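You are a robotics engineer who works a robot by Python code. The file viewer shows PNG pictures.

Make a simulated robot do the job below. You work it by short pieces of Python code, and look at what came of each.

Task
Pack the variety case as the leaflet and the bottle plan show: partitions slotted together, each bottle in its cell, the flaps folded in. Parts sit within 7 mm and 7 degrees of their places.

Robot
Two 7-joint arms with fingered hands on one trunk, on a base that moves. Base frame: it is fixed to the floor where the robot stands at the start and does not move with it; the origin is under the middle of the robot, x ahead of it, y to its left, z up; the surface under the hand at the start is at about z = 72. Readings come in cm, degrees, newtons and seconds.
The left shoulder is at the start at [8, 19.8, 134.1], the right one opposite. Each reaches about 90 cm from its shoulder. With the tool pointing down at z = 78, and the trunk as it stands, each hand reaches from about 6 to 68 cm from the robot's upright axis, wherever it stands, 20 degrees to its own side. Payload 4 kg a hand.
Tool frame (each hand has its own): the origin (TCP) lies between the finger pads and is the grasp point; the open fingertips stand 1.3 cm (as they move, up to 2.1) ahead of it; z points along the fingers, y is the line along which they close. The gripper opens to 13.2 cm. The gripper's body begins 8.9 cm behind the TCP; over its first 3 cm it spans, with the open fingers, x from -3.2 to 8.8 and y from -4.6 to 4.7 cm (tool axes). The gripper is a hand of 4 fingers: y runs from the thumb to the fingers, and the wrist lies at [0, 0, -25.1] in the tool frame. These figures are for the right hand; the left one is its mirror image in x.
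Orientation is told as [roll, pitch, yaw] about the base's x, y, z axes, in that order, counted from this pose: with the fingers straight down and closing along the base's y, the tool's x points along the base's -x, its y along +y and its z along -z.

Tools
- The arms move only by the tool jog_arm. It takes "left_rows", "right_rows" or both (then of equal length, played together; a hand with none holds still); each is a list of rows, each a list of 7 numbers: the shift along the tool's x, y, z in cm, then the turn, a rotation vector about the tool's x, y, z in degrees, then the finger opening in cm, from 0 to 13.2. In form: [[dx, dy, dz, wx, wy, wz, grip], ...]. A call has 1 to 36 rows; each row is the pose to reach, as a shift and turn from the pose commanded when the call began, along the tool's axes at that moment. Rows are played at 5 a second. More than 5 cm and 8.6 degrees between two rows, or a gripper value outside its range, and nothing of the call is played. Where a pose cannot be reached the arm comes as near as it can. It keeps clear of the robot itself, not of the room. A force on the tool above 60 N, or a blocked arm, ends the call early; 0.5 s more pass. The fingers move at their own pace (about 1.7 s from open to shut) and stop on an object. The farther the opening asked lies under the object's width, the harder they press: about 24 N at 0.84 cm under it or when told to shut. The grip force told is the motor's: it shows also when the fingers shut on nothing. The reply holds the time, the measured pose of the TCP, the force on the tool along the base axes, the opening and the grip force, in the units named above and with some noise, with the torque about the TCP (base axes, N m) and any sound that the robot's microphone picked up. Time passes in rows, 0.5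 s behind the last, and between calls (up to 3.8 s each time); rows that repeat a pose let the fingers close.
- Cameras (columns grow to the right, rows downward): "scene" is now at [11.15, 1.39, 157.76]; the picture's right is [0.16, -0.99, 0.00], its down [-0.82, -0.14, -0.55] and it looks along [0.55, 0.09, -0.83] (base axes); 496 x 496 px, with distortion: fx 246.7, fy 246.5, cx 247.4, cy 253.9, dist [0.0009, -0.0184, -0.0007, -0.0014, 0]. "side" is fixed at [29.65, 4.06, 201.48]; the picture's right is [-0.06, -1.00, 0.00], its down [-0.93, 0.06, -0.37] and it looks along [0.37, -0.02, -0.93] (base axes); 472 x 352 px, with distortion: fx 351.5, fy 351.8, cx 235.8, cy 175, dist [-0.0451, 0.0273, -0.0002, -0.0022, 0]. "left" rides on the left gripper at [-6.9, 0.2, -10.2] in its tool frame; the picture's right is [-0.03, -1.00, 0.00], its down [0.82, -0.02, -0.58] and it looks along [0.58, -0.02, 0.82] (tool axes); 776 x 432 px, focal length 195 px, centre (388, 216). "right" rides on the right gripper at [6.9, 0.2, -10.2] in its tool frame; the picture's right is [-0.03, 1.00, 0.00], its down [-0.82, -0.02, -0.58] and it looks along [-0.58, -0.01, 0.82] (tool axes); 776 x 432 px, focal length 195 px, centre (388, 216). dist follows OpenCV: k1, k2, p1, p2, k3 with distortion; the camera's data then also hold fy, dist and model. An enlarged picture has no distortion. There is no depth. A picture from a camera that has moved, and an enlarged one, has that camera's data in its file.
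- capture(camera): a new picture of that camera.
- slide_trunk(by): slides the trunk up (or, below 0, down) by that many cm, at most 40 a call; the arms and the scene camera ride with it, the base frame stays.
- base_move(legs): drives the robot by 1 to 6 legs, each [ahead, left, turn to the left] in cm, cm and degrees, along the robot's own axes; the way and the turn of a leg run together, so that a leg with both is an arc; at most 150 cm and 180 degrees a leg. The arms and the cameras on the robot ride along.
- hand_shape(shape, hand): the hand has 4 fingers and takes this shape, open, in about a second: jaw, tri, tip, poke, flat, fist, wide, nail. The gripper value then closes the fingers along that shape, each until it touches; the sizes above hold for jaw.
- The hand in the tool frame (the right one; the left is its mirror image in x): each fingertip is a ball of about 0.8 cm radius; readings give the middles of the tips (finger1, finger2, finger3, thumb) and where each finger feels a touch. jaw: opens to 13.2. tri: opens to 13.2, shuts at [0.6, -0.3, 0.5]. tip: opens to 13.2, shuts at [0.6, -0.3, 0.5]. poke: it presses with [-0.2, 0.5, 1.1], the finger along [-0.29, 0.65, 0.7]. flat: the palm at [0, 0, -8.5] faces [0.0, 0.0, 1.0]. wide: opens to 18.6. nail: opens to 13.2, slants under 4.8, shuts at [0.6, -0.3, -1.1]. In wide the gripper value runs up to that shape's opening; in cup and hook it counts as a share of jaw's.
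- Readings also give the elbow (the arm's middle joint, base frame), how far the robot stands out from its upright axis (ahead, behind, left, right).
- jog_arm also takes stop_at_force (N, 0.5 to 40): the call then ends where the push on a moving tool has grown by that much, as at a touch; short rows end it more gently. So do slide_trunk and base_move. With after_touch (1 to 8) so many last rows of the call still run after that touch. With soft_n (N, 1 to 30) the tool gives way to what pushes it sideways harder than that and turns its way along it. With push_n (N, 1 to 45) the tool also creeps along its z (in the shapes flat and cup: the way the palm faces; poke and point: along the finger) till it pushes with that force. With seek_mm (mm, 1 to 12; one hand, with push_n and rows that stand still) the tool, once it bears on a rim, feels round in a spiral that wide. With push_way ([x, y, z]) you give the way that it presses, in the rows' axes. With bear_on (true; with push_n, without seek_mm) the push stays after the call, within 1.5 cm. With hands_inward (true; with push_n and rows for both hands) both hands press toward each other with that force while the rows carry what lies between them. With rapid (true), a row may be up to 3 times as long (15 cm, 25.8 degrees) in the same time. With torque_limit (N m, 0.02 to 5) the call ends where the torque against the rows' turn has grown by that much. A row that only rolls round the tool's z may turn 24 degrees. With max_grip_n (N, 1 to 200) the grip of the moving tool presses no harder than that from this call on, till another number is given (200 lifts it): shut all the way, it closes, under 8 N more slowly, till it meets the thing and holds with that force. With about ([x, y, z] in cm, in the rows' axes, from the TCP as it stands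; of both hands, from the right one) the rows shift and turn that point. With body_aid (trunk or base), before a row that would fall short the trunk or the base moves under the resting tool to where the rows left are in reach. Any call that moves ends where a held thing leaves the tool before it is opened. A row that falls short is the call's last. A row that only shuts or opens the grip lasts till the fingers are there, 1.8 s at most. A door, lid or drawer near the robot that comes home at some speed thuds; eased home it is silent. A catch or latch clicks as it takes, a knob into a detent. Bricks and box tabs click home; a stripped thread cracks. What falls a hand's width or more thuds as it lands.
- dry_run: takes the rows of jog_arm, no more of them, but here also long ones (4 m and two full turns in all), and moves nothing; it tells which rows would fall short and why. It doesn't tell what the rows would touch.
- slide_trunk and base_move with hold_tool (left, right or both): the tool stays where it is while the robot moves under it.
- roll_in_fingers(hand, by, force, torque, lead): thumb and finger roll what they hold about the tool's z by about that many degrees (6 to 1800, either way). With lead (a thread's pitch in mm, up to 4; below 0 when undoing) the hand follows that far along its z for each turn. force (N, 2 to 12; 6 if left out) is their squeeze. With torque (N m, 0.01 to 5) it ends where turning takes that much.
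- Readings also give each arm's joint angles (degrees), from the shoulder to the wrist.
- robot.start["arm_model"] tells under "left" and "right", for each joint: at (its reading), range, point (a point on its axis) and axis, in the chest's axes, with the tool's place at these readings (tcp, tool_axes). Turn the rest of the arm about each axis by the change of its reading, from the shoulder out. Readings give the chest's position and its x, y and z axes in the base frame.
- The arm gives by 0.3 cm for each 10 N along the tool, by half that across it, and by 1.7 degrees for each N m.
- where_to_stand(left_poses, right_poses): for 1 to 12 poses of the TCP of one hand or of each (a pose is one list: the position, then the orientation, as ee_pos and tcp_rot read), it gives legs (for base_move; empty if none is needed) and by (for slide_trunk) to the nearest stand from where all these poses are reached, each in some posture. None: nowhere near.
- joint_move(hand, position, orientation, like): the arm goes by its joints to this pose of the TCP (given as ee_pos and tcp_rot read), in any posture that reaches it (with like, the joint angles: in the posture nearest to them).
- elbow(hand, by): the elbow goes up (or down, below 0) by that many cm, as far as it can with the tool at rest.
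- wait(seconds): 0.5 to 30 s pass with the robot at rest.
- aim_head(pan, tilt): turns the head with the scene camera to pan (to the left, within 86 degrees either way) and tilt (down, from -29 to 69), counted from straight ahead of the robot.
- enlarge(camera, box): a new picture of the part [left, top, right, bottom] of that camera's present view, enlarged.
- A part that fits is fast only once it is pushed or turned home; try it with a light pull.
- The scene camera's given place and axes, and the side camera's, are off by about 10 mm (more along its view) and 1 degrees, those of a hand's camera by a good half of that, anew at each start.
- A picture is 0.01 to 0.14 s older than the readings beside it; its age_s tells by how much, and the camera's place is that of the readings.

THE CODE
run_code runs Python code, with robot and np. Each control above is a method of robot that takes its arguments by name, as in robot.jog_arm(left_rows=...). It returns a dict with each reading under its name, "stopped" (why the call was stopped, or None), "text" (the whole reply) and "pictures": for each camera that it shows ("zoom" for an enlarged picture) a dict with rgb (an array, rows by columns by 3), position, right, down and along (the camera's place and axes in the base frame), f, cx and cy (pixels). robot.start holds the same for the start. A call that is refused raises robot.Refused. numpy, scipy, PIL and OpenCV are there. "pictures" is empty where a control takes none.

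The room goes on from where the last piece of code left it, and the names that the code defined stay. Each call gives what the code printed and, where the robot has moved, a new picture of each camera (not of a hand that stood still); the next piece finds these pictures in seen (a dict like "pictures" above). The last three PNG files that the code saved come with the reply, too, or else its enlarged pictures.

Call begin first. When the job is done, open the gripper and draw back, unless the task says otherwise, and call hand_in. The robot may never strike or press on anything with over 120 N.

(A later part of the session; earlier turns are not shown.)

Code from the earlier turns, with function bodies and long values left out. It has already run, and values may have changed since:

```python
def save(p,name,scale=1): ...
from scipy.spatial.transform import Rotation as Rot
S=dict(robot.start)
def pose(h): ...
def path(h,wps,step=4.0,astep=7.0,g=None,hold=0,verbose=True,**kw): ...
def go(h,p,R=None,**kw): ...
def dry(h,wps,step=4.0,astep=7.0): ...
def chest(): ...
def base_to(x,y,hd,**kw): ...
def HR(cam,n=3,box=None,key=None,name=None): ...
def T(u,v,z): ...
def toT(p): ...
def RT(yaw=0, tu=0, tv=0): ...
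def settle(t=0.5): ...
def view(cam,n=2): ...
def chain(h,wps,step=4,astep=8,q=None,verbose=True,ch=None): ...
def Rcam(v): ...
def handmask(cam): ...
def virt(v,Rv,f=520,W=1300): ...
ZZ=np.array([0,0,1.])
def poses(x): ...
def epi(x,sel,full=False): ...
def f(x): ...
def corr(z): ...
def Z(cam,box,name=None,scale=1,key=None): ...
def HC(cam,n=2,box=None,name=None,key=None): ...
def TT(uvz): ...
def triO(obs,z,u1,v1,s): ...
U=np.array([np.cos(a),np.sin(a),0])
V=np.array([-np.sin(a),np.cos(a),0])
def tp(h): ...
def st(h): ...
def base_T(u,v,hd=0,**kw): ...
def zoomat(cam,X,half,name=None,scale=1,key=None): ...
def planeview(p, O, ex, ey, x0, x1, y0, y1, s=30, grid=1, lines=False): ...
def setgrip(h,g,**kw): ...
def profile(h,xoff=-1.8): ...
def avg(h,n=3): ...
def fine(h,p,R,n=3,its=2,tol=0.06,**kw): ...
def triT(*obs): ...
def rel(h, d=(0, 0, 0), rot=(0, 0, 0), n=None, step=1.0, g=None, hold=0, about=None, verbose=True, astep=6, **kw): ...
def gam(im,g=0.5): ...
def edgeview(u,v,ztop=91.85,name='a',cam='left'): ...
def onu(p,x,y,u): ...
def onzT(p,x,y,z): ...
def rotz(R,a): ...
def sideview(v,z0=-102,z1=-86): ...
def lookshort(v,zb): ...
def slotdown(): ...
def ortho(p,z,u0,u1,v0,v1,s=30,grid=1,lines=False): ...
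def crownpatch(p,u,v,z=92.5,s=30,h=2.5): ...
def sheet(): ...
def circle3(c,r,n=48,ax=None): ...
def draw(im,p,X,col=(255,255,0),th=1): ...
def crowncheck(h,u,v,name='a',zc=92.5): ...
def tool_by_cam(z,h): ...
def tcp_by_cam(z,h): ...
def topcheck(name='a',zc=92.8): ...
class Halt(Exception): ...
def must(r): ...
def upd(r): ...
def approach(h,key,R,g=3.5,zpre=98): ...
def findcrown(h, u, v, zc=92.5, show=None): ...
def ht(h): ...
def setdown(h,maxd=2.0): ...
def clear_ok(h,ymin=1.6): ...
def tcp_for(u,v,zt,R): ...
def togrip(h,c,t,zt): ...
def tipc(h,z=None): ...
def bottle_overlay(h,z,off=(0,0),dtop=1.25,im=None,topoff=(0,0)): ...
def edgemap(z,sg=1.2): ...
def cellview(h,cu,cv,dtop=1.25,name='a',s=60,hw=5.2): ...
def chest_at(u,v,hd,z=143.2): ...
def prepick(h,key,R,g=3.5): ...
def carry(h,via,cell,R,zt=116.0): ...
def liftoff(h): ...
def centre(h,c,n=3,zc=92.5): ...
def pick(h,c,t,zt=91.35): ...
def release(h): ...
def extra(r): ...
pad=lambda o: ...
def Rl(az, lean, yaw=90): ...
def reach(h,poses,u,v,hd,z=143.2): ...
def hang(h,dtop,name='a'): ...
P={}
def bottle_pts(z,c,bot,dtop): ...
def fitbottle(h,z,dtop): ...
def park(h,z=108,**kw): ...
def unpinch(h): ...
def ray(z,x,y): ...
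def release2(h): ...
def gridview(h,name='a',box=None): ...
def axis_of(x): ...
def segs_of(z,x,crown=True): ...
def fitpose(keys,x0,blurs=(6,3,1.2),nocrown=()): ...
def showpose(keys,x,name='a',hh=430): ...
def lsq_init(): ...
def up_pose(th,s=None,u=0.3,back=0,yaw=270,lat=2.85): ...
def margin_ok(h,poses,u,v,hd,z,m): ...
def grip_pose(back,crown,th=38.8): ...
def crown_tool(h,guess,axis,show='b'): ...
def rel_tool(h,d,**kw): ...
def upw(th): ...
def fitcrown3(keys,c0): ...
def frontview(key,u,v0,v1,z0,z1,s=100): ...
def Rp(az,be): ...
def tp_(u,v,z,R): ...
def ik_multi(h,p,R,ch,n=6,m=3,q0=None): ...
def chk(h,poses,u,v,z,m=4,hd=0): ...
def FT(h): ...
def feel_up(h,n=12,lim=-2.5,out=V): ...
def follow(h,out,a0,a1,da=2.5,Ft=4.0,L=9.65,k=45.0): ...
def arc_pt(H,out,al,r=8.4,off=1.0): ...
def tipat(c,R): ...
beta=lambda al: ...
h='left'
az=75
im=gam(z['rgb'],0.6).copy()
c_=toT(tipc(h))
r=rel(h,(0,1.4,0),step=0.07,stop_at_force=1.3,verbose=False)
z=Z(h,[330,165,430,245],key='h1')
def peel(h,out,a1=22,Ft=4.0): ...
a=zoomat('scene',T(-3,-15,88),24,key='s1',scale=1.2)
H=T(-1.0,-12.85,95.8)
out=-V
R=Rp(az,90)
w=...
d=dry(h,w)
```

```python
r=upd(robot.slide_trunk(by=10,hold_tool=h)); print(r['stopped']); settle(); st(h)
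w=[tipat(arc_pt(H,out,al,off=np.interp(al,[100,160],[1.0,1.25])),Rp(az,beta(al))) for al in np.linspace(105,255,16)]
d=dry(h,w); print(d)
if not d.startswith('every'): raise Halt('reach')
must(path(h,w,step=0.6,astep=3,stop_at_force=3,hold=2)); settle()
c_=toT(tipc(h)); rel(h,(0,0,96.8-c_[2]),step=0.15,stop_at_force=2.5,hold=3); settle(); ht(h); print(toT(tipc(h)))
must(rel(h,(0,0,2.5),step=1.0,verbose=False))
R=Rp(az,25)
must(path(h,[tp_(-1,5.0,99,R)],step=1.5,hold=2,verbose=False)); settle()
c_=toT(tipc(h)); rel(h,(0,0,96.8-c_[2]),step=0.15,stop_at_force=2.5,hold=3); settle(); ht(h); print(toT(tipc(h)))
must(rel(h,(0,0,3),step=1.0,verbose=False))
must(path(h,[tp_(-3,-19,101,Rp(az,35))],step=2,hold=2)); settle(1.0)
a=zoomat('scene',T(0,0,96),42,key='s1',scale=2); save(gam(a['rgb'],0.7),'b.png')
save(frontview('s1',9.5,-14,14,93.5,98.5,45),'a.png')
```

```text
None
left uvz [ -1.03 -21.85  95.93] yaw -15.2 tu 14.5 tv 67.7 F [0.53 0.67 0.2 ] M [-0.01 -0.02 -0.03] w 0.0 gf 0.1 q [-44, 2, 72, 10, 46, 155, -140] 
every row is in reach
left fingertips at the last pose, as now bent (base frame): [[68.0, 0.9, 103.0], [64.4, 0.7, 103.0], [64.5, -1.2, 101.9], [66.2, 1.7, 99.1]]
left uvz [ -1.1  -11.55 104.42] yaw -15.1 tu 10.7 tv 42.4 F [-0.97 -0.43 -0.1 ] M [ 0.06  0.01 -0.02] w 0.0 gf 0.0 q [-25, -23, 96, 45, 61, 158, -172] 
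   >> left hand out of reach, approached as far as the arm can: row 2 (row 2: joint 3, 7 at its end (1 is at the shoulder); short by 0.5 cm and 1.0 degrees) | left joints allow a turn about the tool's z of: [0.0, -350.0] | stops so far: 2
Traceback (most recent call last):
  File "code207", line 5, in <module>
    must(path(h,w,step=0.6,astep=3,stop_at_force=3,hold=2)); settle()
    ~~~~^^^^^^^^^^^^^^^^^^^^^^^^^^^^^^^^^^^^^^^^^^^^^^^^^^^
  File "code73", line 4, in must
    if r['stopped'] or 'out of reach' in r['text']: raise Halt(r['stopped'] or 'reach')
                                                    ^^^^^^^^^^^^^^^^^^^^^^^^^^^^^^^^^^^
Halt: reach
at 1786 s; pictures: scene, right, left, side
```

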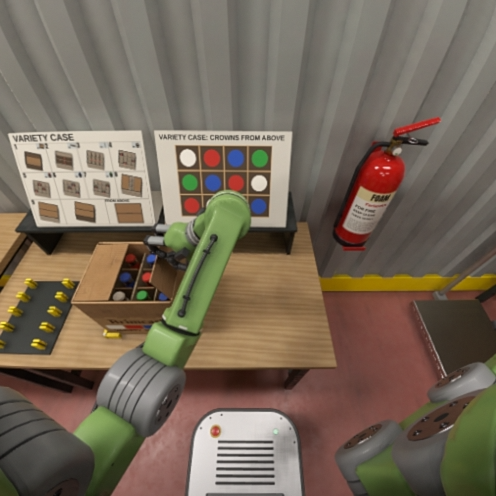

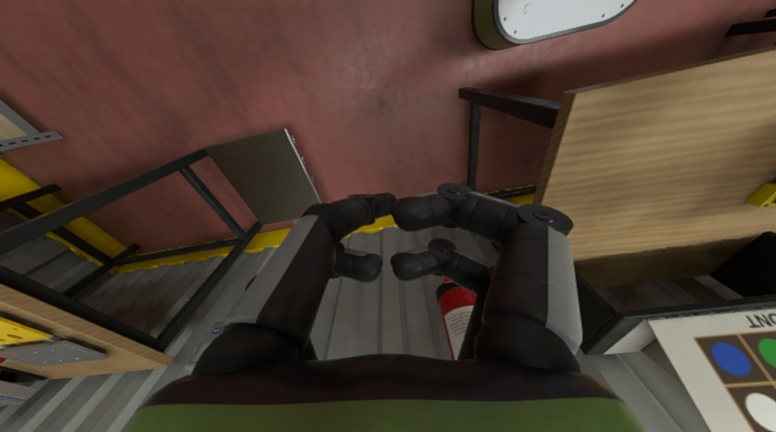

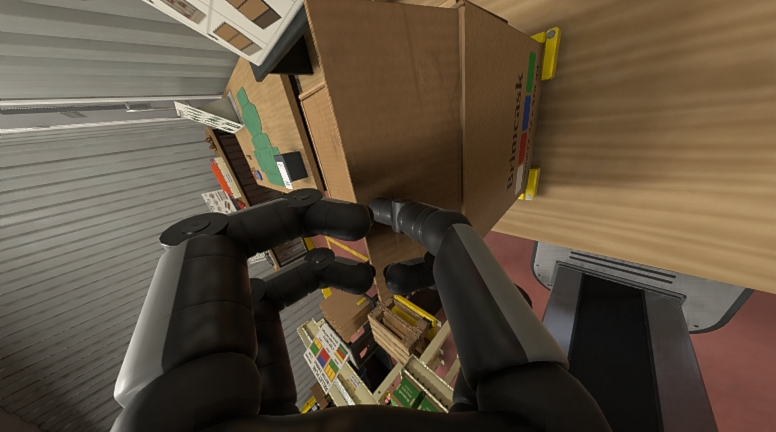

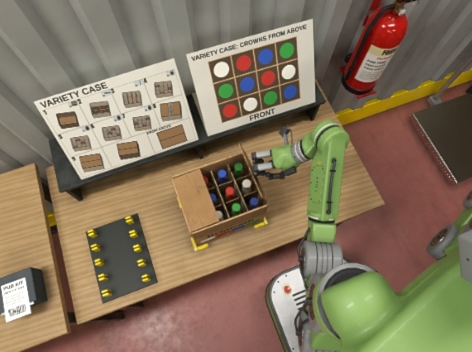

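```python
must(rel(h,(0,-0.3,-1.0),step=0.5,verbose=False))
r=upd(robot.slide_trunk(by=6,hold_tool=h)); print(r['stopped']); settle(); st(h)
az=86
w=[tipat(arc_pt(H,out,al,off=1.25,r=np.interp(al,[200,230],[7.8,8.4])),Rp(az,beta(al))) for al in np.linspace(205,255,6)]
d=dry(h,w); print(d)
if not d.startswith('every'): raise Halt('reach')
must(path(h,w,step=0.6,astep=3,stop_at_force=3,hold=2)); settle()
c_=toT(tipc(h)); rel(h,(0,0,96.8-c_[2]),step=0.15,stop_at_force=2.5,hold=3); settle(); ht(h); print(toT(tipc(h)))
must(rel(h,(0,0,2.5),step=1.0,verbose=False))
R=Rp(az,25)
must(path(h,[tp_(-1,5.0,99,R)],step=1.5,hold=2,verbose=False)); settle()
c_=toT(tipc(h)); rel(h,(0,0,96.8-c_[2]),step=0.15,stop_at_force=2.5,hold=3); settle(); ht(h); print(toT(tipc(h)))
must(rel(h,(0,0,3),step=1.0,verbose=False))
must(path(h,[tp_(-3,-21,101,Rp(az,35))],step=2,hold=2)); settle(1.0)
a=zoomat('side',T(0,0,96),52,key='s1',scale=2); save(gam(a['rgb'],0.7),'b.png')
save(frontview('s1',9.5,-14,14,93.5,98.5,45),'a.png')
```

```text
None
left uvz [ -0.97 -11.93 103.23] yaw -15.2 tu 10.7 tv 42.4 F [-0.7   0.43  0.9 ] M [-0.03 -0.01  0.  ] w 0.0 gf 0.1 q [-25, -23, 88, 49, 67, 152, -164] 
every row is in reach
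left fingertips at the last pose, as now bent (base frame): [[68.2, 1.2, 103.1], [64.7, 0.4, 103.1], [65.1, -1.5, 102.0], [66.2, 1.7, 99.2]]
left uvz [-0.97 -5.35 99.76] yaw -3.8 tu 1.8 tv 29.2 F [-0.08  0.76  0.  ] M [-0.02  0.01 -0.02] w 0.0 gf 0.1 q [-8, -20, 85, 52, 82, 154, -165] 
left uvz [-1.2  -5.37 97.19] yaw -3.8 tu 1.8 tv 29.2 F [0.22 0.04 0.4 ] M [-0.03  0.02  0.03] w 0.0 gf 0.0 q [-8, -21, 81, 53, 89, 147, -157] 
   tips [[-1.72, 1.12, -3.28], [1.79, 1.16, -3.28], [1.85, -1.08, -3.26], [0.01, 0.0, 0.52]] touch None F [0.1, -0.01, 0.21] w 0.0 gf 0.1
[-1.18 -5.12 96.75]
left uvz [-0.96  4.94 97.13] yaw -4.0 tu 1.6 tv 25.1 F [-0.86  0.59  0.  ] M [-0.02 -0.02  0.02] w 0.0 gf 0.2 q [9, -20, 80, 54, 104, 135, -161] 
   tips [[-1.72, 1.12, -3.28], [1.79, 1.16, -3.28], [1.85, -1.08, -3.26], [0.01, 0.0, 0.52]] touch None F [0.15, -0.47, 0.11] w 0.0 gf 0.0
[-0.95  5.14 96.69]
left uvz [ -2.57 -19.66 101.46] yaw -4.1 tu 2.6 tv 34.0 F [ 0.79 -0.14  0.9 ] M [ 0.02  0.02 -0.02] w 0.0 gf 0.1 q [-30, -14, 96, 25, 70, 165, -153] 
   >> left hand out of reach, approached as far as the arm can: row 14 (row 14: joint 3, 6 at its end (1 is at the shoulder); short by 1.9 cm and 1.0 degrees) | left joints allow a turn about the tool's z of: [20.0, -320.0] | stops so far: 2
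Traceback (most recent call last):
  File "code208", line 14, in <module>
    must(path(h,[tp_(-3,-21,101,Rp(az,35))],step=2,hold=2)); settle(1.0)
    ~~~~^^^^^^^^^^^^^^^^^^^^^^^^^^^^^^^^^^^^^^^^^^^^^^^^^^^
  File "code73", line 4, in must
    if r['stopped'] or 'out of reach' in r['text']: raise Halt(r['stopped'] or 'reach')
                                                    ^^^^^^^^^^^^^^^^^^^^^^^^^^^^^^^^^^^
Halt: reach
at 1812 s; pictures: scene, right, left, side
```

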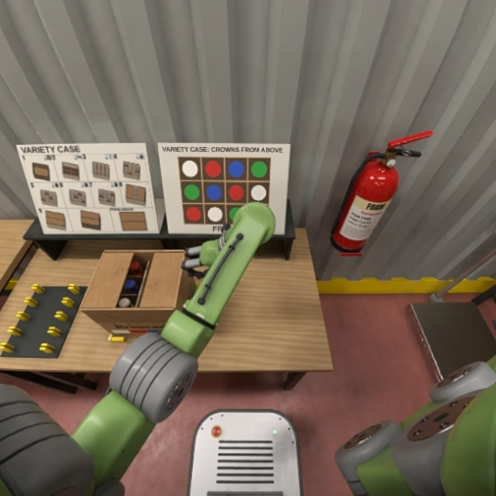

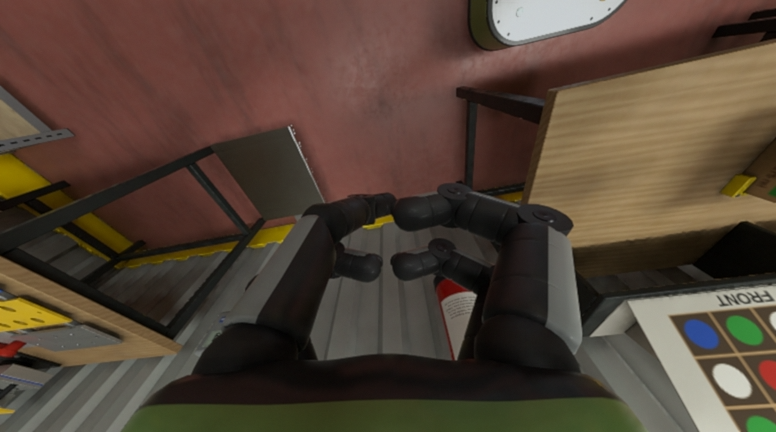

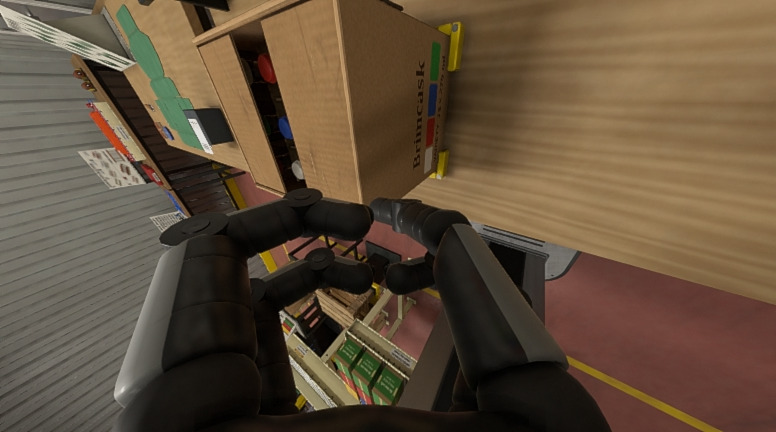

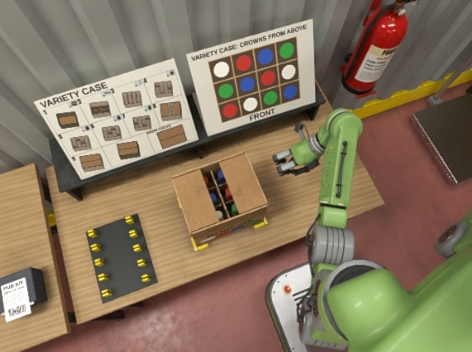

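```python
def spheres(hand):
    sx=-1 if hand=='left' else 1; L=[]
    def seg(a,b,ra,rb,n,name):
        for t in np.linspace(0,1,n): p=np.array(a)*(1-t)+np.array(b)*t; L.append((p*[sx,1,1],ra*(1-t)+rb*t,name))
    seg((0.65,-1.45,-1.1),(1.5,-3.6,-4.3),0.95,1.0,4,'thumb'); seg((1.5,-3.6,-4.3),(1.8,-3.5,-8.9),1.0,1.1,4,'thumb2')
    for x,y in ((1.8,1),(-1.8,1),(-1.8,-1)):
        seg((x,1.15*y,-3.3),(x,3.3*y,-3.2),0.85,0.95,3,'f'); seg((x,3.3*y,-3.2),(x,5.9*y,-5.3),0.95,1.0,3,'f'); seg((x,5.9*y,-5.3),(x,3.6*y,-9),1.0,1.1,3,'f')
    seg((0,0,-12.5),(0,0,-26),4.7,4.8,7,'body'); seg((7.8,0,-10.5),(7.8,0,-11.5),1.8,1.8,2,'cam'); seg((-4.3,0,-10.5),(-4.3,0,-12),1.8,1.8,2,'block')
    return L
def dbox(p,lo,hi): 
    d=np.maximum(np.maximum(np.array(lo)-p,p-np.array(hi)),0); return np.linalg.norm(d)
def clear(hand,p,R,al=None,sg=1):
    out={}
    for c,r,nm in spheres(hand):
        q=toT(p+R@c); ds={'shelf':dbox(q,(21.3,-50.5,84),(45,50,86.3)),'board':((23.3+(q[2]-86)*0.44)-q[0])*0.915,'case':dbox(q,(-10.1,-12.9,72),(10.35,12.8,96.1)),'table':q[2]-75}
        if al is not None:
            a=np.radians(al); du=sg*(q[0]-0.2)-9.75; dz=q[2]-96.0; ds['flap']=dbox(np.array([du*np.sin(a)-dz*np.cos(a),q[1],du*np.cos(a)+dz*np.sin(a)]),(0,-12.4,0),(9.7,12.3,0.35))
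        for k,d in ds.items():
            if k not in out or d-r<out[k][0]: out[k]=(round(float(d-r),1),nm)
    return out
Hr=T(9.98,-11.3,96.0)
Rr=lambda al: Rl(np.interp(al,[0,40,180,270],[92,84,80,80]),np.interp(al,[0,90,180,270],[76,72,60,35]),np.interp(al,[0,45],[-20,0]))
plan=[(0,tp_(10.8,-11.7,85.3,Rr(0)))]+[(al,tipat(arc_pt(Hr,U,al,r=8.4),Rr(al))) for al in (20,45,70,90,135,180,225,255,268)]
for al,(p,R_) in plan: print(al,clear('left',p,R_,al))
for st_ in [(-46,-46),(-47,-40)]:
    for z_ in (126,134): print(st_,z_,chk('left',[x[1] for x in plan],*st_,z_))
```

```text
0 {'shelf': (4.4, 'f'), 'board': (4.6, 'f'), 'case': (0.8, 'f'), 'table': (7.1, 'f'), 'flap': (1.4, 'thumb')}
20 {'shelf': (3.2, 'f'), 'board': (4.8, 'f'), 'case': (0.3, 'f'), 'table': (9.7, 'block'), 'flap': (-0.4, 'thumb')}
45 {'shelf': (2.0, 'f'), 'board': (2.9, 'f'), 'case': (0.7, 'f'), 'table': (11.5, 'block'), 'flap': (-0.4, 'thumb')}
70 {'shelf': (4.4, 'f'), 'board': (2.1, 'f'), 'case': (1.8, 'f'), 'table': (14.5, 'block'), 'flap': (-0.5, 'thumb')}
90 {'shelf': (7.2, 'f'), 'board': (2.5, 'f'), 'case': (2.8, 'f'), 'table': (17.5, 'block'), 'flap': (-0.6, 'thumb')}
135 {'shelf': (14.0, 'f'), 'board': (7.0, 'f'), 'case': (4.9, 'f'), 'table': (25.0, 'block'), 'flap': (0.2, 'thumb')}
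180 {'shelf': (19.0, 'f'), 'board': (13.8, 'f'), 'case': (7.8, 'f'), 'table': (28.7, 'f'), 'flap': (1.3, 'thumb')}
225 {'shelf': (21.3, 'f'), 'board': (19.3, 'f'), 'case': (7.0, 'f'), 'table': (27.9, 'f'), 'flap': (2.0, 'f')}
255 {'shelf': (20.6, 'f'), 'board': (20.5, 'f'), 'case': (3.7, 'thumb'), 'table': (24.8, 'thumb'), 'flap': (2.0, 'thumb')}
268 {'shelf': (19.8, 'f'), 'board': (20.3, 'f'), 'case': (1.9, 'thumb'), 'table': (23.0, 'thumb'), 'flap': (1.8, 'thumb')}
(-46, -46) 126 (0.0, [[-12, 25, 29, 18, 66, 122, -42], [-11, 18, 36, 26, 66, 119, -39], [-11, 21, 34, 28, 70, 113, -29], [-10, 25, 34, 27, 71, 112, -32], [-10, 25, 37, 28, 71, 113, -37], [-9, 16, 53, 36, 73, 119, -54], [-9, 0, 70, 46, 73, 127, -69], [-5, -16, 83, 55, 77, 138, -80], [-1, -23, 85, 61, 84, 141, -82], [1, -24, 83, 62, 88, 141, -82]])
(-46, -46) 134 (2.68, [[-12, 50, -12, 19, 73, 112, -21], [-11, 42, -7, 32, 70, 113, -23], [-11, 43, -6, 33, 72, 107, -13], [-10, 44, -4, 34, 73, 107, -18], [-10, 41, 0, 41, 73, 109, -26], [-9, 27, 14, 61, 74, 117, -50], [-9, 12, 26, 78, 73, 127, -69], [-5, 0, 36, 88, 75, 141, -84], [-1, -5, 37, 93, 81, 144, -86], [1, -6, 35, 94, 85, 144, -85]])
(-47, -40) 126 (0.01, [[-18, 40, 14, 13, 65, 128, -39], [-17, 28, 27, 23, 64, 126, -39], [-17, 32, 23, 25, 67, 120, -29], [-16, 36, 23, 24, 68, 119, -31], [-16, 35, 27, 25, 68, 120, -36], [-15, 24, 46, 34, 68, 126, -54], [-15, 7, 65, 44, 65, 136, -71], [-13, -11, 81, 51, 67, 148, -82], [-10, -19, 83, 57, 73, 152, -84], [-8, -20, 81, 60, 77, 152, -84]])
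(-47, -40) 134 (5.69, [[-18, 51, -12, 19, 74, 117, -23], [-17, 53, -12, 19, 73, 115, -16], [-17, 55, -12, 19, 74, 110, -6], [-16, 58, -12, 19, 74, 109, -9], [-16, 56, -7, 22, 73, 112, -16], [-15, 32, 15, 51, 71, 123, -48], [-15, 15, 30, 69, 66, 134, -68], [-13, 0, 42, 79, 67, 148, -82], [-10, -6, 43, 84, 73, 151, -84], [-8, -6, 41, 86, 78, 151, -83]])
at 1812 s; pictures: none, as the robot has not moved
```

```python
b=toT(np.array(S['chest position'])); print(b)
must(go('right',T(b[0]+36,b[1]-45,108),RT(-10),step=3,verbose=False))
must(rel(h,(0,-1,-4),step=1.5,verbose=False))
must(base_T(-46,-46)); st(h)
w=[tp_(6,-22,99,Rl(88,55,-45))]; print(dry(h,w)); must(path(h,w,step=2.5,astep=5))
r=upd(robot.slide_trunk(by=-9)); settle()
r=upd(robot.slide_trunk(by=-7,hold_tool=h)); print(r['stopped'],toT(np.array(S['chest position']))); settle()
R=Rr(0); w=[tp_(11.8,-15.5,85.3,R)]; print(clear(h,*w[0])); d=dry(h,w); print(d)
if d.startswith('every'):
    must(path(h,w,step=1.0,astep=3,hold=3,stop_at_force=2.5)); settle(1.0)
z=Z(h,[230,40,540,290],key='h1')
im=gam(z['rgb'],0.6).copy(); draw(im,z,np.array([T(10.3,-12.35,95.9),T(10.3,-12.35,86.4),T(10.3,0,86.4)]),(255,0,255)); save(im,'a.png')
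a=zoomat('scene',T(12,-18,88),30,key='s1',scale=1.3); save(gam(a['rgb'],0.6),'b.png')
```

```text
[-49.33 -31.51 131.91]
   >> right hand out of reach, approached as far as the arm can: row 2 (row 2: joint 3, 6 at its end (1 is at the shoulder); short by 1.5 cm and 0.0 degrees) | right joints allow a turn about the tool's z of: [200.0, -140.0] | stops so far: 2
Traceback (most recent call last):
  File "code210", line 2, in <module>
    must(go('right',T(b[0]+36,b[1]-45,108),RT(-10),step=3,verbose=False))
    ~~~~^^^^^^^^^^^^^^^^^^^^^^^^^^^^^^^^^^^^^^^^^^^^^^^^^^^^^^^^^^^^^^^^^
  File "code73", line 4, in must
    if r['stopped'] or 'out of reach' in r['text']: raise Halt(r['stopped'] or 'reach')
                                                    ^^^^^^^^^^^^^^^^^^^^^^^^^^^^^^^^^^^
Halt: reach
at 1813 s; pictures: scene, right, side
```

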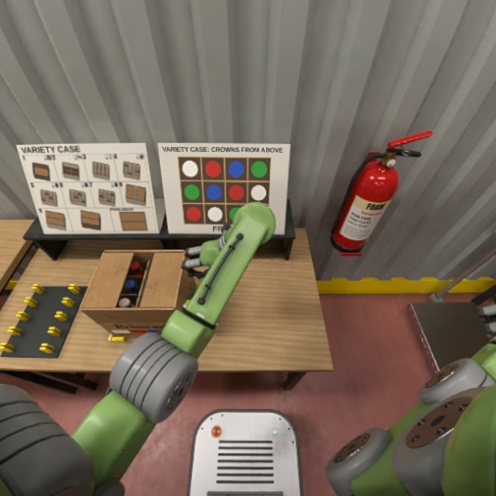

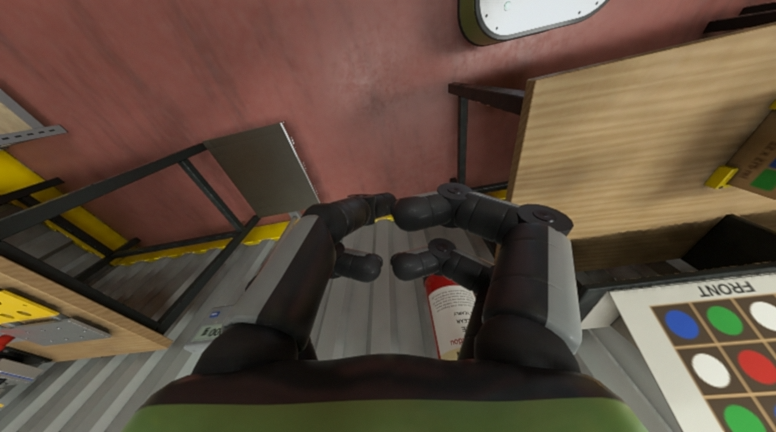

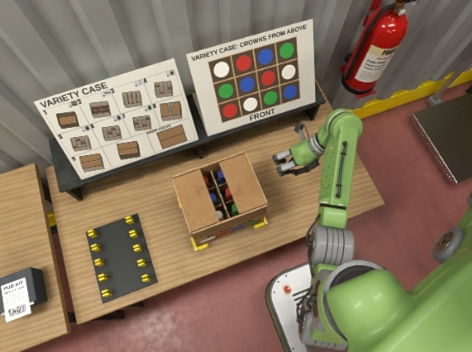

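```python
def chestT(): return toT(np.array(S['chest position']))
b=chestT(); must(rel('right',(0,0,-4),step=2,verbose=False))
must(go('right',T(b[0]+36,b[1]-45,b[2]-36),RT(-10),step=3))
must(rel(h,(0,-1,-3),step=1.5,verbose=False))
r=upd(robot.slide_trunk(by=4)); settle()
must(base_T(-46,-46)); st(h)
w=[tp_(6,-22,96,Rl(88,58,-45))]; d=dry(h,w); print(d)
if not d.startswith('every'): raise Halt('reach')
must(path(h,w,step=2.5,astep=5))
r=upd(robot.slide_trunk(by=float(np.clip(126-chestT()[2],-9,0)))); settle(); print(chestT()); st(h)
R=Rr(0); w=[tp_(11.8,-15.5,85.3,R)]; print(clear(h,*w[0])); d=dry(h,w); print(d)
if d.startswith('every'):
    must(path(h,w,step=1.0,astep=3,hold=3,stop_at_force=2.5)); settle(1.0)
z=Z(h,[230,40,540,290],key='h1')
im=gam(z['rgb'],0.6).copy(); draw(im,z,np.array([T(10.3,-12.35,95.9),T(10.3,-12.35,86.4),T(10.3,0,86.4)]),(255,0,255)); save(im,'a.png')
a=zoomat('scene',T(12,-18,88),30,key='s1',scale=1.3); save(gam(a['rgb'],0.6),'b.png')
```

```text
right uvz [-13.45 -76.3   95.98] yaw -10.0 tu -0.0 tv -0.1 F [-0.02 -0.41  0.8 ] M [ 0.    0.04 -0.03] w 0.0 gf 0.1 q [41, -26, 83, 59, 114, 154, -8] 
base [35.63, -50.61, 16.9] chest [35.85, -50.81, 136.14] None
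  base in T [-45.86 -45.92 135.98] None
left uvz [  0.87 -35.07 102.32] yaw -4.1 tu 2.6 tv 34.2 F [ 0.83 -0.36 -0.3 ] M [-0.    0.02  0.03] w 0.0 gf 0.1 q [-31, -13, 88, 30, 74, 161, -147] 
every row is in reach
left fingertips at the last pose, as now bent (base frame): [[79.0, -14.3, 99.7], [76.9, -16.3, 97.6], [78.6, -16.7, 96.2], [77.9, -12.4, 96.0]]
left uvz [  6.07 -22.32  96.1 ] yaw 25.9 tu 1.7 tv 58.0 F [ 1.78 -0.35 -0.6 ] M [ 0.03 -0.01 -0.01] w 0.0 gf 0.1 q [-22, 1, 51, 41, 70, 139, -89] 
[-45.62 -45.96 127.39]
left uvz [  6.06 -22.33  87.25] yaw 25.9 tu 1.6 tv 58.0 F [-0.48  0.47 -0.9 ] M [ 0.03  0.02 -0.01] w 0.0 gf 0.0 q [-22, 1, 50, 42, 70, 139, -90] 
{'shelf': (3.4, 'f'), 'board': (3.6, 'f'), 'case': (4.2, 'thumb'), 'table': (7.1, 'f')}
every row is in reach
left fingertips at the last pose, as now bent (base frame): [[82.2, -7.6, 88.1], [81.3, -8.8, 84.9], [83.3, -8.3, 84.1], [81.5, -4.5, 85.2]]
left uvz [ 11.79 -15.82  85.22] yaw 35.2 tu -1.7 tv 75.9 F [-0.47 -0.48 -0.2 ] M [ 0.03 -0.02 -0.01] w 0.0 gf 0.1 q [-15, 35, 12, 24, 65, 126, -42]
at 1832 s; pictures: scene, right, left, side, a.png, b.png
```

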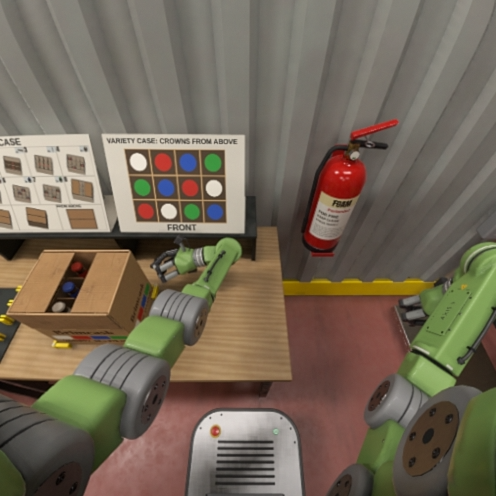

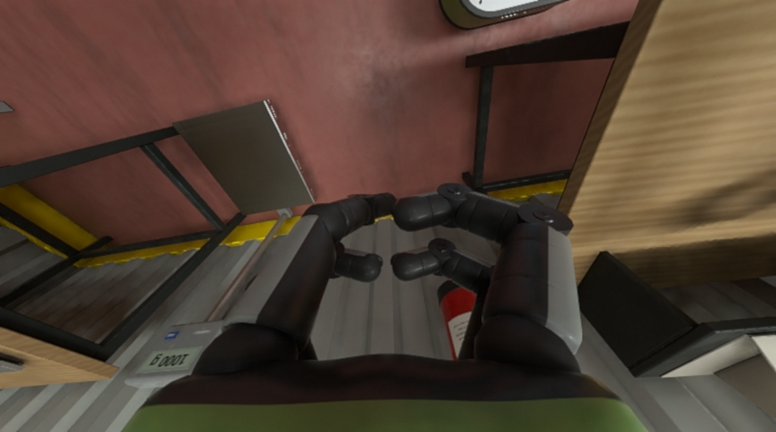

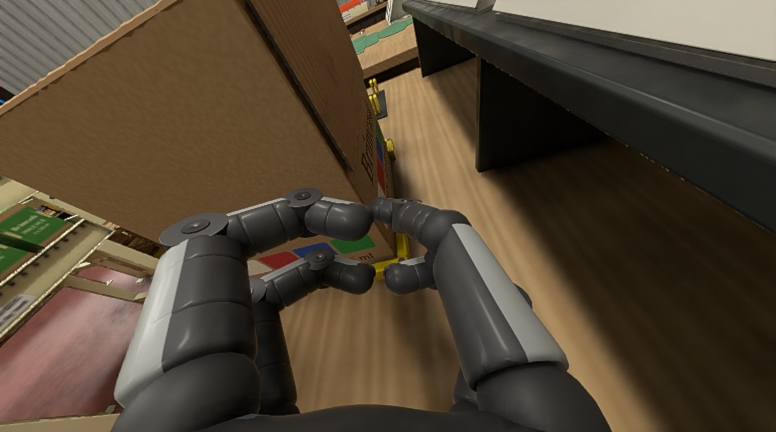

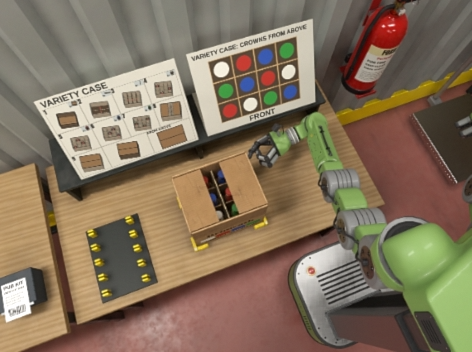

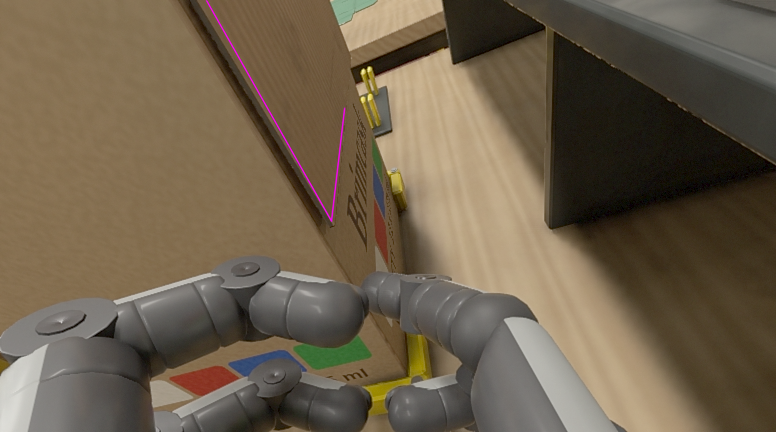

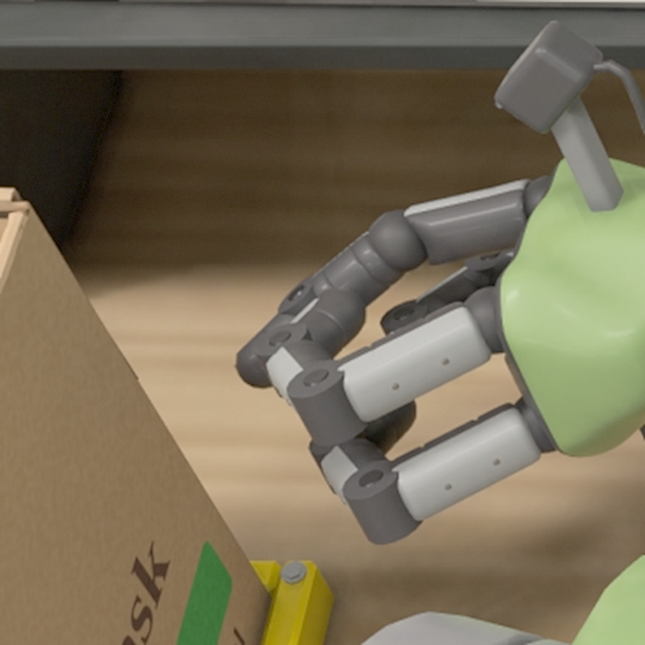

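```python
c_=toT(tipc(h))
must(rel(h,(11.4-c_[0],-11.6-c_[1],85.15-c_[2]),step=0.4,stop_at_force=1.8,hold=1,verbose=False))
r=rel(h,(-1.2,0,0),step=0.06,stop_at_force=1.3,verbose=False); settle(0.6); print(toT(tipc(h)),FT(h)); ht(h)
print(feel_up(h,lim=-3.5,out=U))
z=Z(h,[320,140,440,235],key='h1'); save(gam(z['rgb'],0.6),'a.png')
```

```text
>> left joints allow a turn about the tool's z of: [140.0, -220.0] | stopped in row 19 (left hand): the force on the tool changed by as much as was asked; the commanded pose now lies on the row's line, as far along as the tool got
[ 10.47 -11.73  85.29] [2.  0.4 0.4]
   tips [[-1.72, 1.12, -3.28], [1.79, 1.16, -3.28], [1.85, -1.08, -3.26], [0.0, -0.16, 0.61]] touch [None, None, None, [0.2, 0.47, 0.61]] F [1.81, 0.94, 0.41] w 0.0 gf 0.0
0 [ 10.55 -11.81  85.41] [ 2.4  0.8 -0.6] [None, None, None, [0.15, 0.65, 0.56]]
1 [ 10.53 -11.86  85.48] [ 2.5  0.3 -1.3] [None, None, None, [0.19, 0.64, 0.53]]
2 [ 10.57 -11.79  85.71] [ 1.9 -0.1 -1.7] [None, None, None, [0.0, 0.6, 0.5]]
3 [ 10.62 -11.82  85.68] [ 1.9 -0.6 -1.7] [None, None, None, [-0.03, 0.43, 0.46]]
4 [ 10.64 -11.79  85.93] [ 1.3 -0.8 -3.1] [None, None, None, [-0.39, 0.35, 0.43]]
5 [ 10.6  -11.72  85.89] [ 0.5 -0.3 -5.9] [None, None, None, [-0.41, 0.38, 0.37]]
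True
at 1846 s; pictures: scene, left, side, a.png
```

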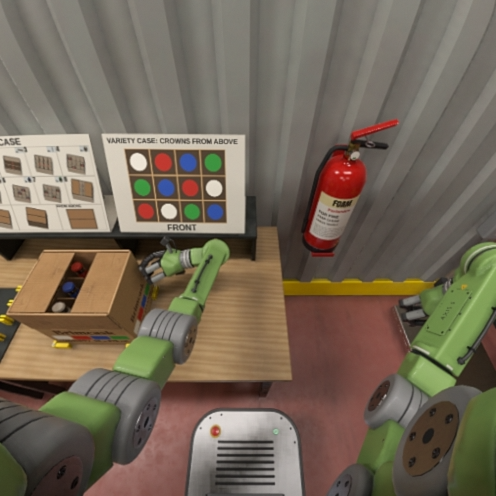

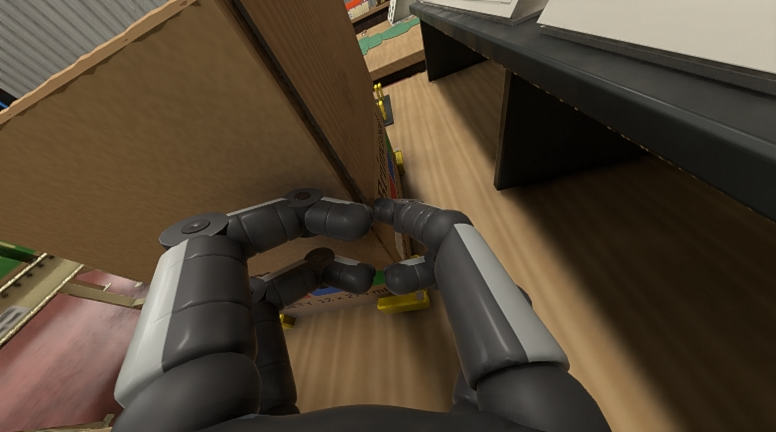

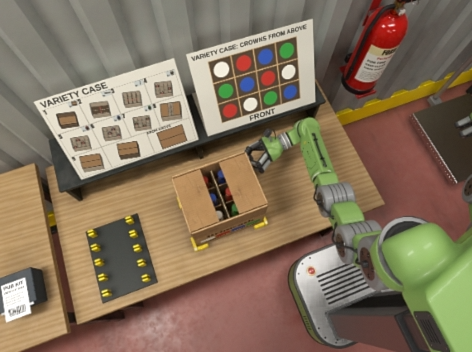

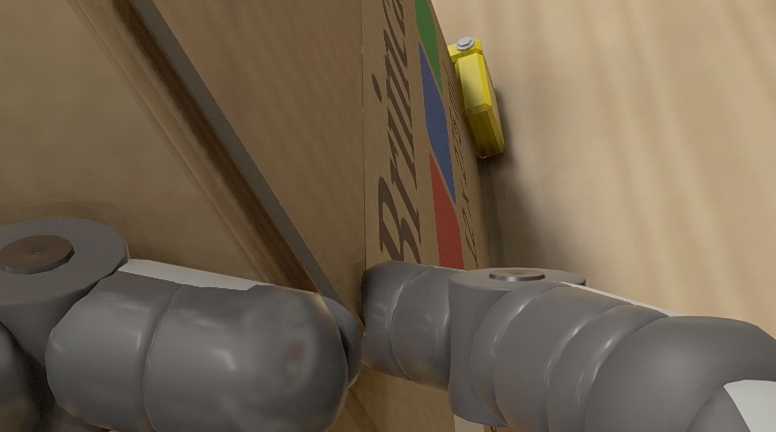

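```python
def follow(h,out,a0,a1,da=2.5,Ft=4.0,L=9.65,k=45.0,bias=0.0):
    a=a0
    while a<a1-1e-6:
        f=FT(h); fo=f[0]*(out@U)+f[1]*(out@V); ar=np.radians(a); fr=fo*np.sin(ar)-f[2]*np.cos(ar)
        if fr<0.7: print('lost at',a,f); return a
        b=np.radians(a+da); dr=np.clip((fr-Ft)/k*0.7,-0.1,0.1)+bias
        d=out*((L+dr)*np.sin(b)-L*np.sin(ar))+ZZ*(-(L+dr)*np.cos(b)+L*np.cos(ar))
        rel(h,(d@U,d@V,d[2]),n=2,hold=3,verbose=False); a+=da; print('%.1f'%a,toT(tipc(h)),FT(h))
    return a
def peel(h,out,a1=22,Ft=4.0):
    for i in range(5):
        f=FT(h); dz=float(np.clip((Ft+f[2])/45*0.7,-0.06,0.04)) if i else 0.0
        d=out*0.18; rel(h,(d@U,d@V,dz),hold=3,verbose=False); print(i,toT(tipc(h)),FT(h))
    return follow(h,out,6.0,a1,Ft=Ft,k=45.0,bias=-0.015)
a_=peel(h,U,a1=23)
z=Z(h,[230,0,540,260],key='h1'); save(gam(z['rgb'],0.6),'a.png')
```

```text
0 [ 10.82 -11.76  86.18] [ 2.3 -0.2 -0.9]
1 [ 10.95 -11.72  86.14] [ 1.2  0.1 -0.1]
2 [ 11.03 -11.73  86.1 ] [-0.  -0.  -0.1]
3 [ 11.21 -11.93  86.26] [0.5 0.2 0.1]
4 [ 11.5  -11.75  86.28] [ 0.3  0.2 -0.5]
lost at 6.0 [ 0.3  0.2 -0.5]
at 1851 s; pictures: scene, left, side, a.png
```

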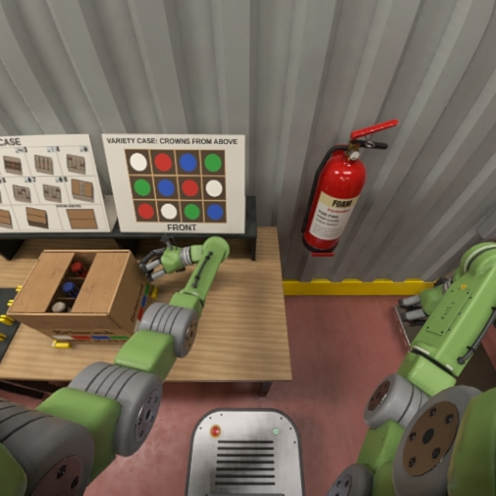

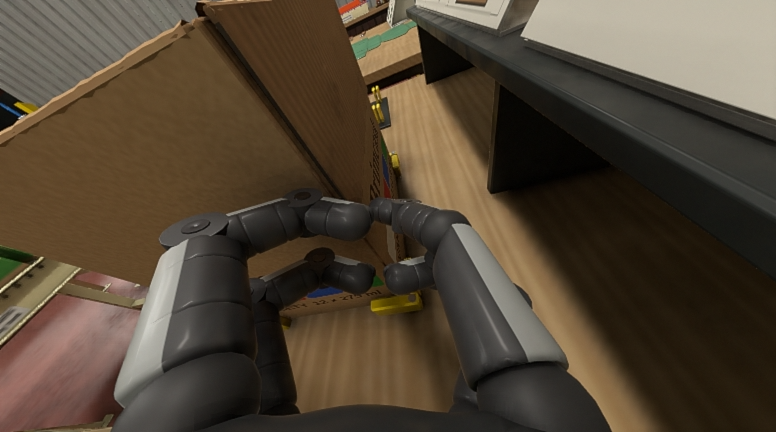

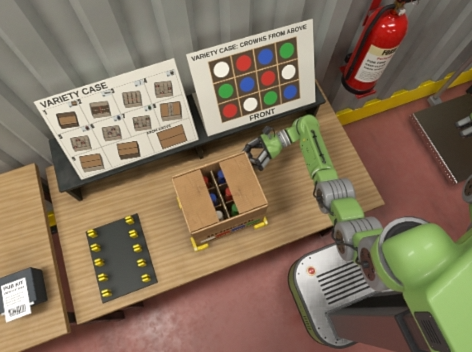

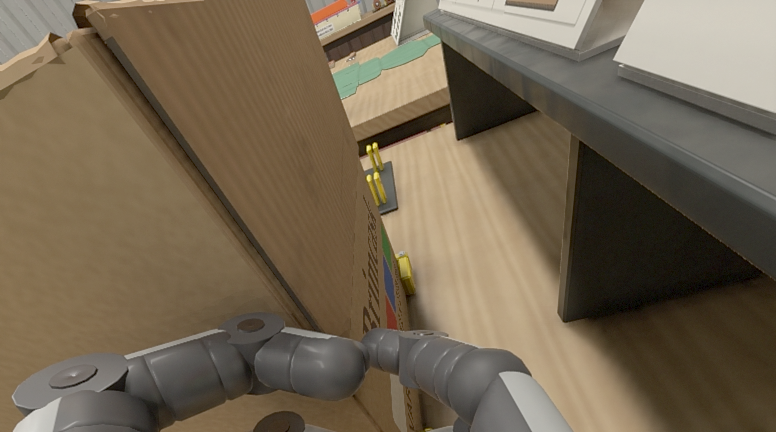

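```python
for c in ['scene','side','left']:
    p=robot.capture(camera=c)['pictures'][c]; save(p,c+'_now.png',scale=1.5)
```

```text
at 1851 s; pictures: scene_now.png, side_now.png, left_now.png
```

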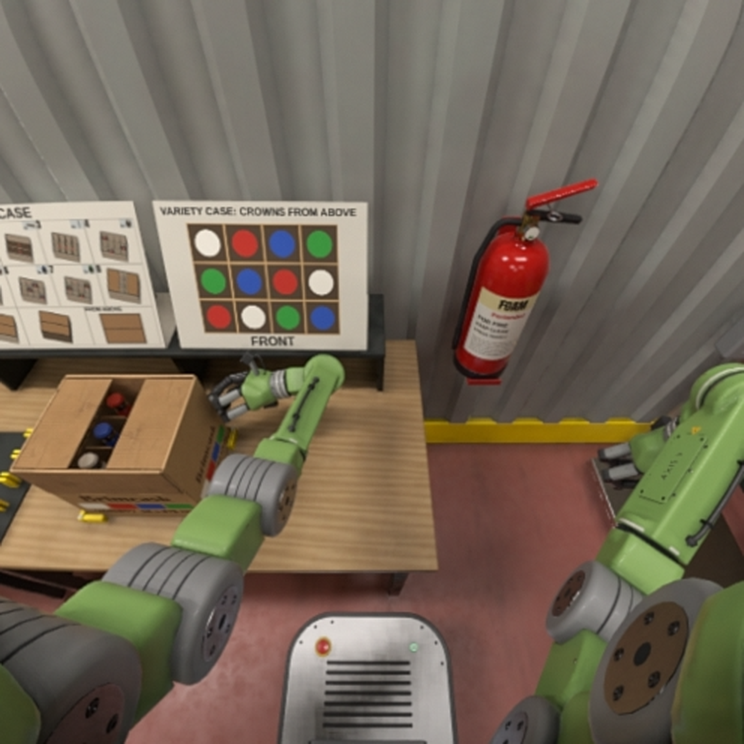

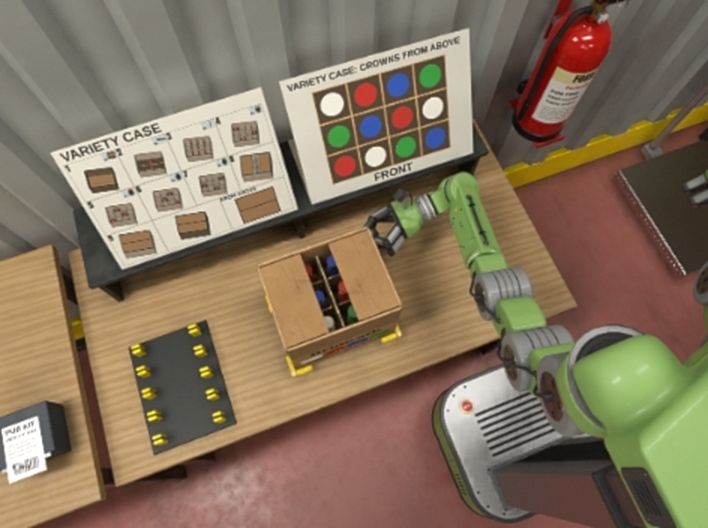

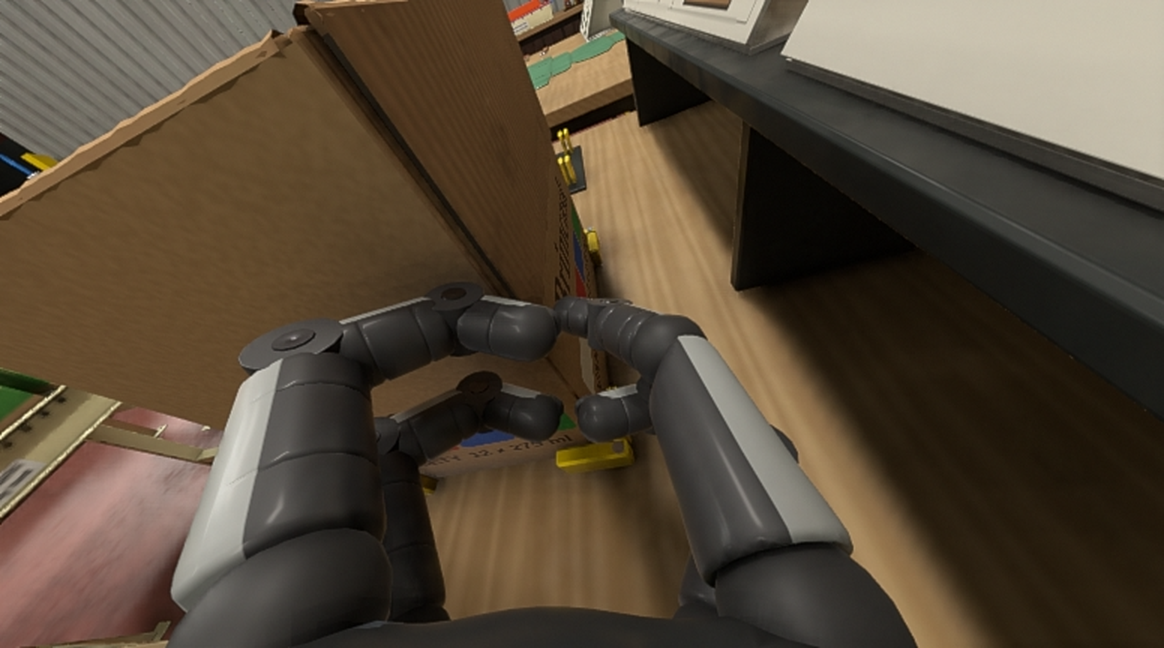

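```python
z=Z('left',[170,0,450,290*280/290*432/776+130],'l1',scale=1.3)
print(z['rgb'].shape, toT(z['position']))
z=zoomat('left',T(10.2,-12.4,88),45,'l2',scale=1.3)
save(gam(P['l1']['rgb'],0.6),'l1.png'); save(gam(P['l2']['rgb'],0.6),'l2.png')
st('left'); ht('left')
```

```text
(562, 1009, 3) [ 14.29 -20.4   94.73]
left uvz [ 11.51 -12.23  86.4 ] yaw 35.2 tu -1.7 tv 75.9 F [-0.61  0.72 -0.9 ] M [ 0.02 -0.01 -0.04] w 0.0 gf 0.1 q [-11, 26, 20, 30, 64, 124, -46] 
   tips [[-1.72, 1.12, -3.28], [1.79, 1.16, -3.28], [1.85, -1.08, -3.26], [0.08, 0.0, 0.54]] touch None F [0.17, 0.3, -0.49] w 0.0 gf 0.1
at 1851 s; pictures: l1.png, l2.png
```

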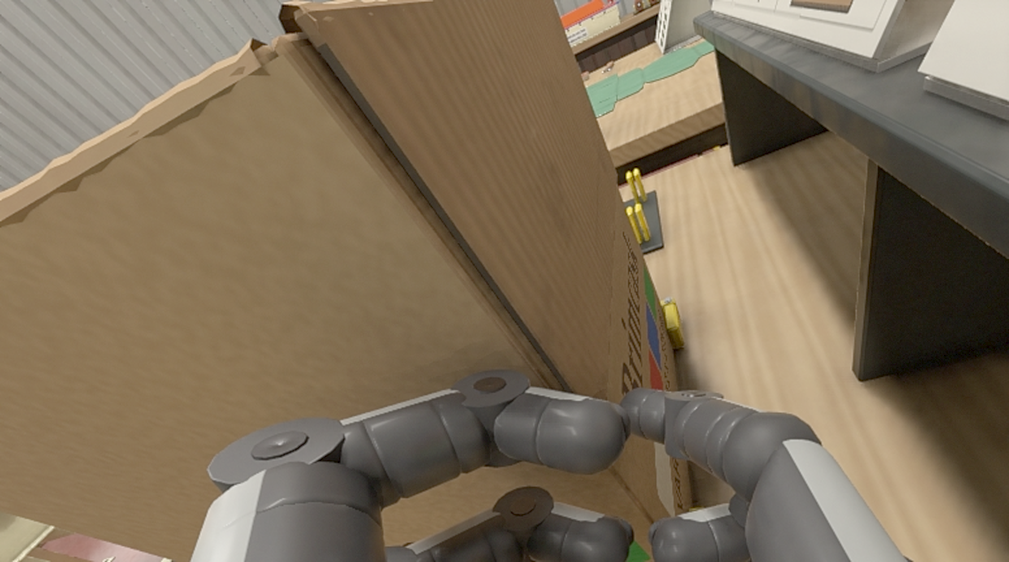

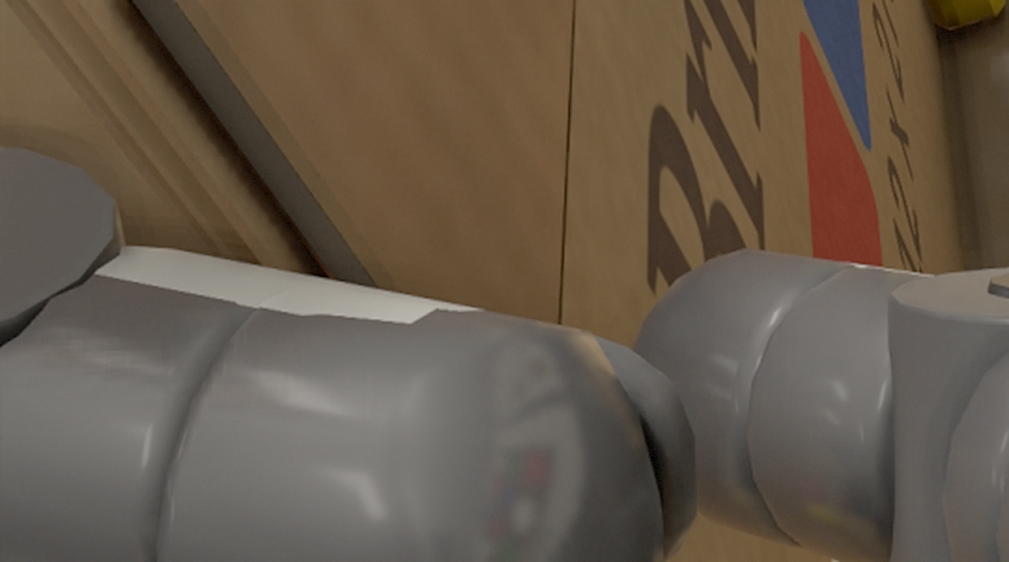

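```python
h='left'
print(robot.start['arm_model']['left'] if False else [j['range'] for j in robot.start['arm_model']['left']['joints']] if 'joints' in robot.start['arm_model']['left'] else robot.start['arm_model']['left'].keys())
cz=chestT(); print(cz)
ps=[tp_(10.5,-11.5,85.7,Rl(92,76,y)) for y in (20,0,-20,-40,-60,-80)]
for p,R in ps: print(clear(h,p,R))
print(dry(h,ps))
print(chk(h,ps,-45.7,-46,cz[2]))
R0=Rl(92,76,0); R1=Rl(92,76,-10); print(Rot.from_matrix(R1@R0.T).as_rotvec(degrees=True)@np.stack([U,V,ZZ],1))
```

```text
dict_keys(['at', 'range', 'point', 'axis', 'slides', 'tcp', 'tool_axes'])
[-45.68 -45.86 127.25]
{'shelf': (3.6, 'f'), 'board': (5.5, 'f'), 'case': (0.4, 'thumb'), 'table': (7.5, 'f')}
{'shelf': (3.7, 'f'), 'board': (4.9, 'f'), 'case': (0.7, 'thumb'), 'table': (7.4, 'block')}
{'shelf': (4.7, 'f'), 'board': (5.0, 'f'), 'case': (0.6, 'f'), 'table': (7.5, 'f')}
{'shelf': (5.6, 'thumb2'), 'board': (5.8, 'f'), 'case': (0.4, 'f'), 'table': (6.1, 'f')}
{'shelf': (5.1, 'cam'), 'board': (5.9, 'cam'), 'case': (0.3, 'f'), 'table': (5.3, 'f')}
{'shelf': (2.6, 'cam'), 'board': (4.0, 'cam'), 'case': (0.2, 'thumb'), 'table': (5.2, 'f')}
every row is in reach
left fingertips at the last pose, as now bent (base frame): [[81.6, -3.7, 88.0], [78.3, -5.1, 87.4], [78.9, -5.4, 85.3], [79.0, -1.1, 85.7]]
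(0.0, [[-12, 26, 35, 6, 68, 119, 5], [-12, 26, 35, 6, 68, 119, -15], [-12, 26, 35, 6, 68, 119, -35], [-12, 26, 35, 6, 68, 119, -55], [-12, 26, 35, 6, 68, 119, -75], [-12, 26, 35, 6, 68, 119, -95]])
[ 57.18 -62.82  82.91]
at 1851 s; pictures: scene, side
```

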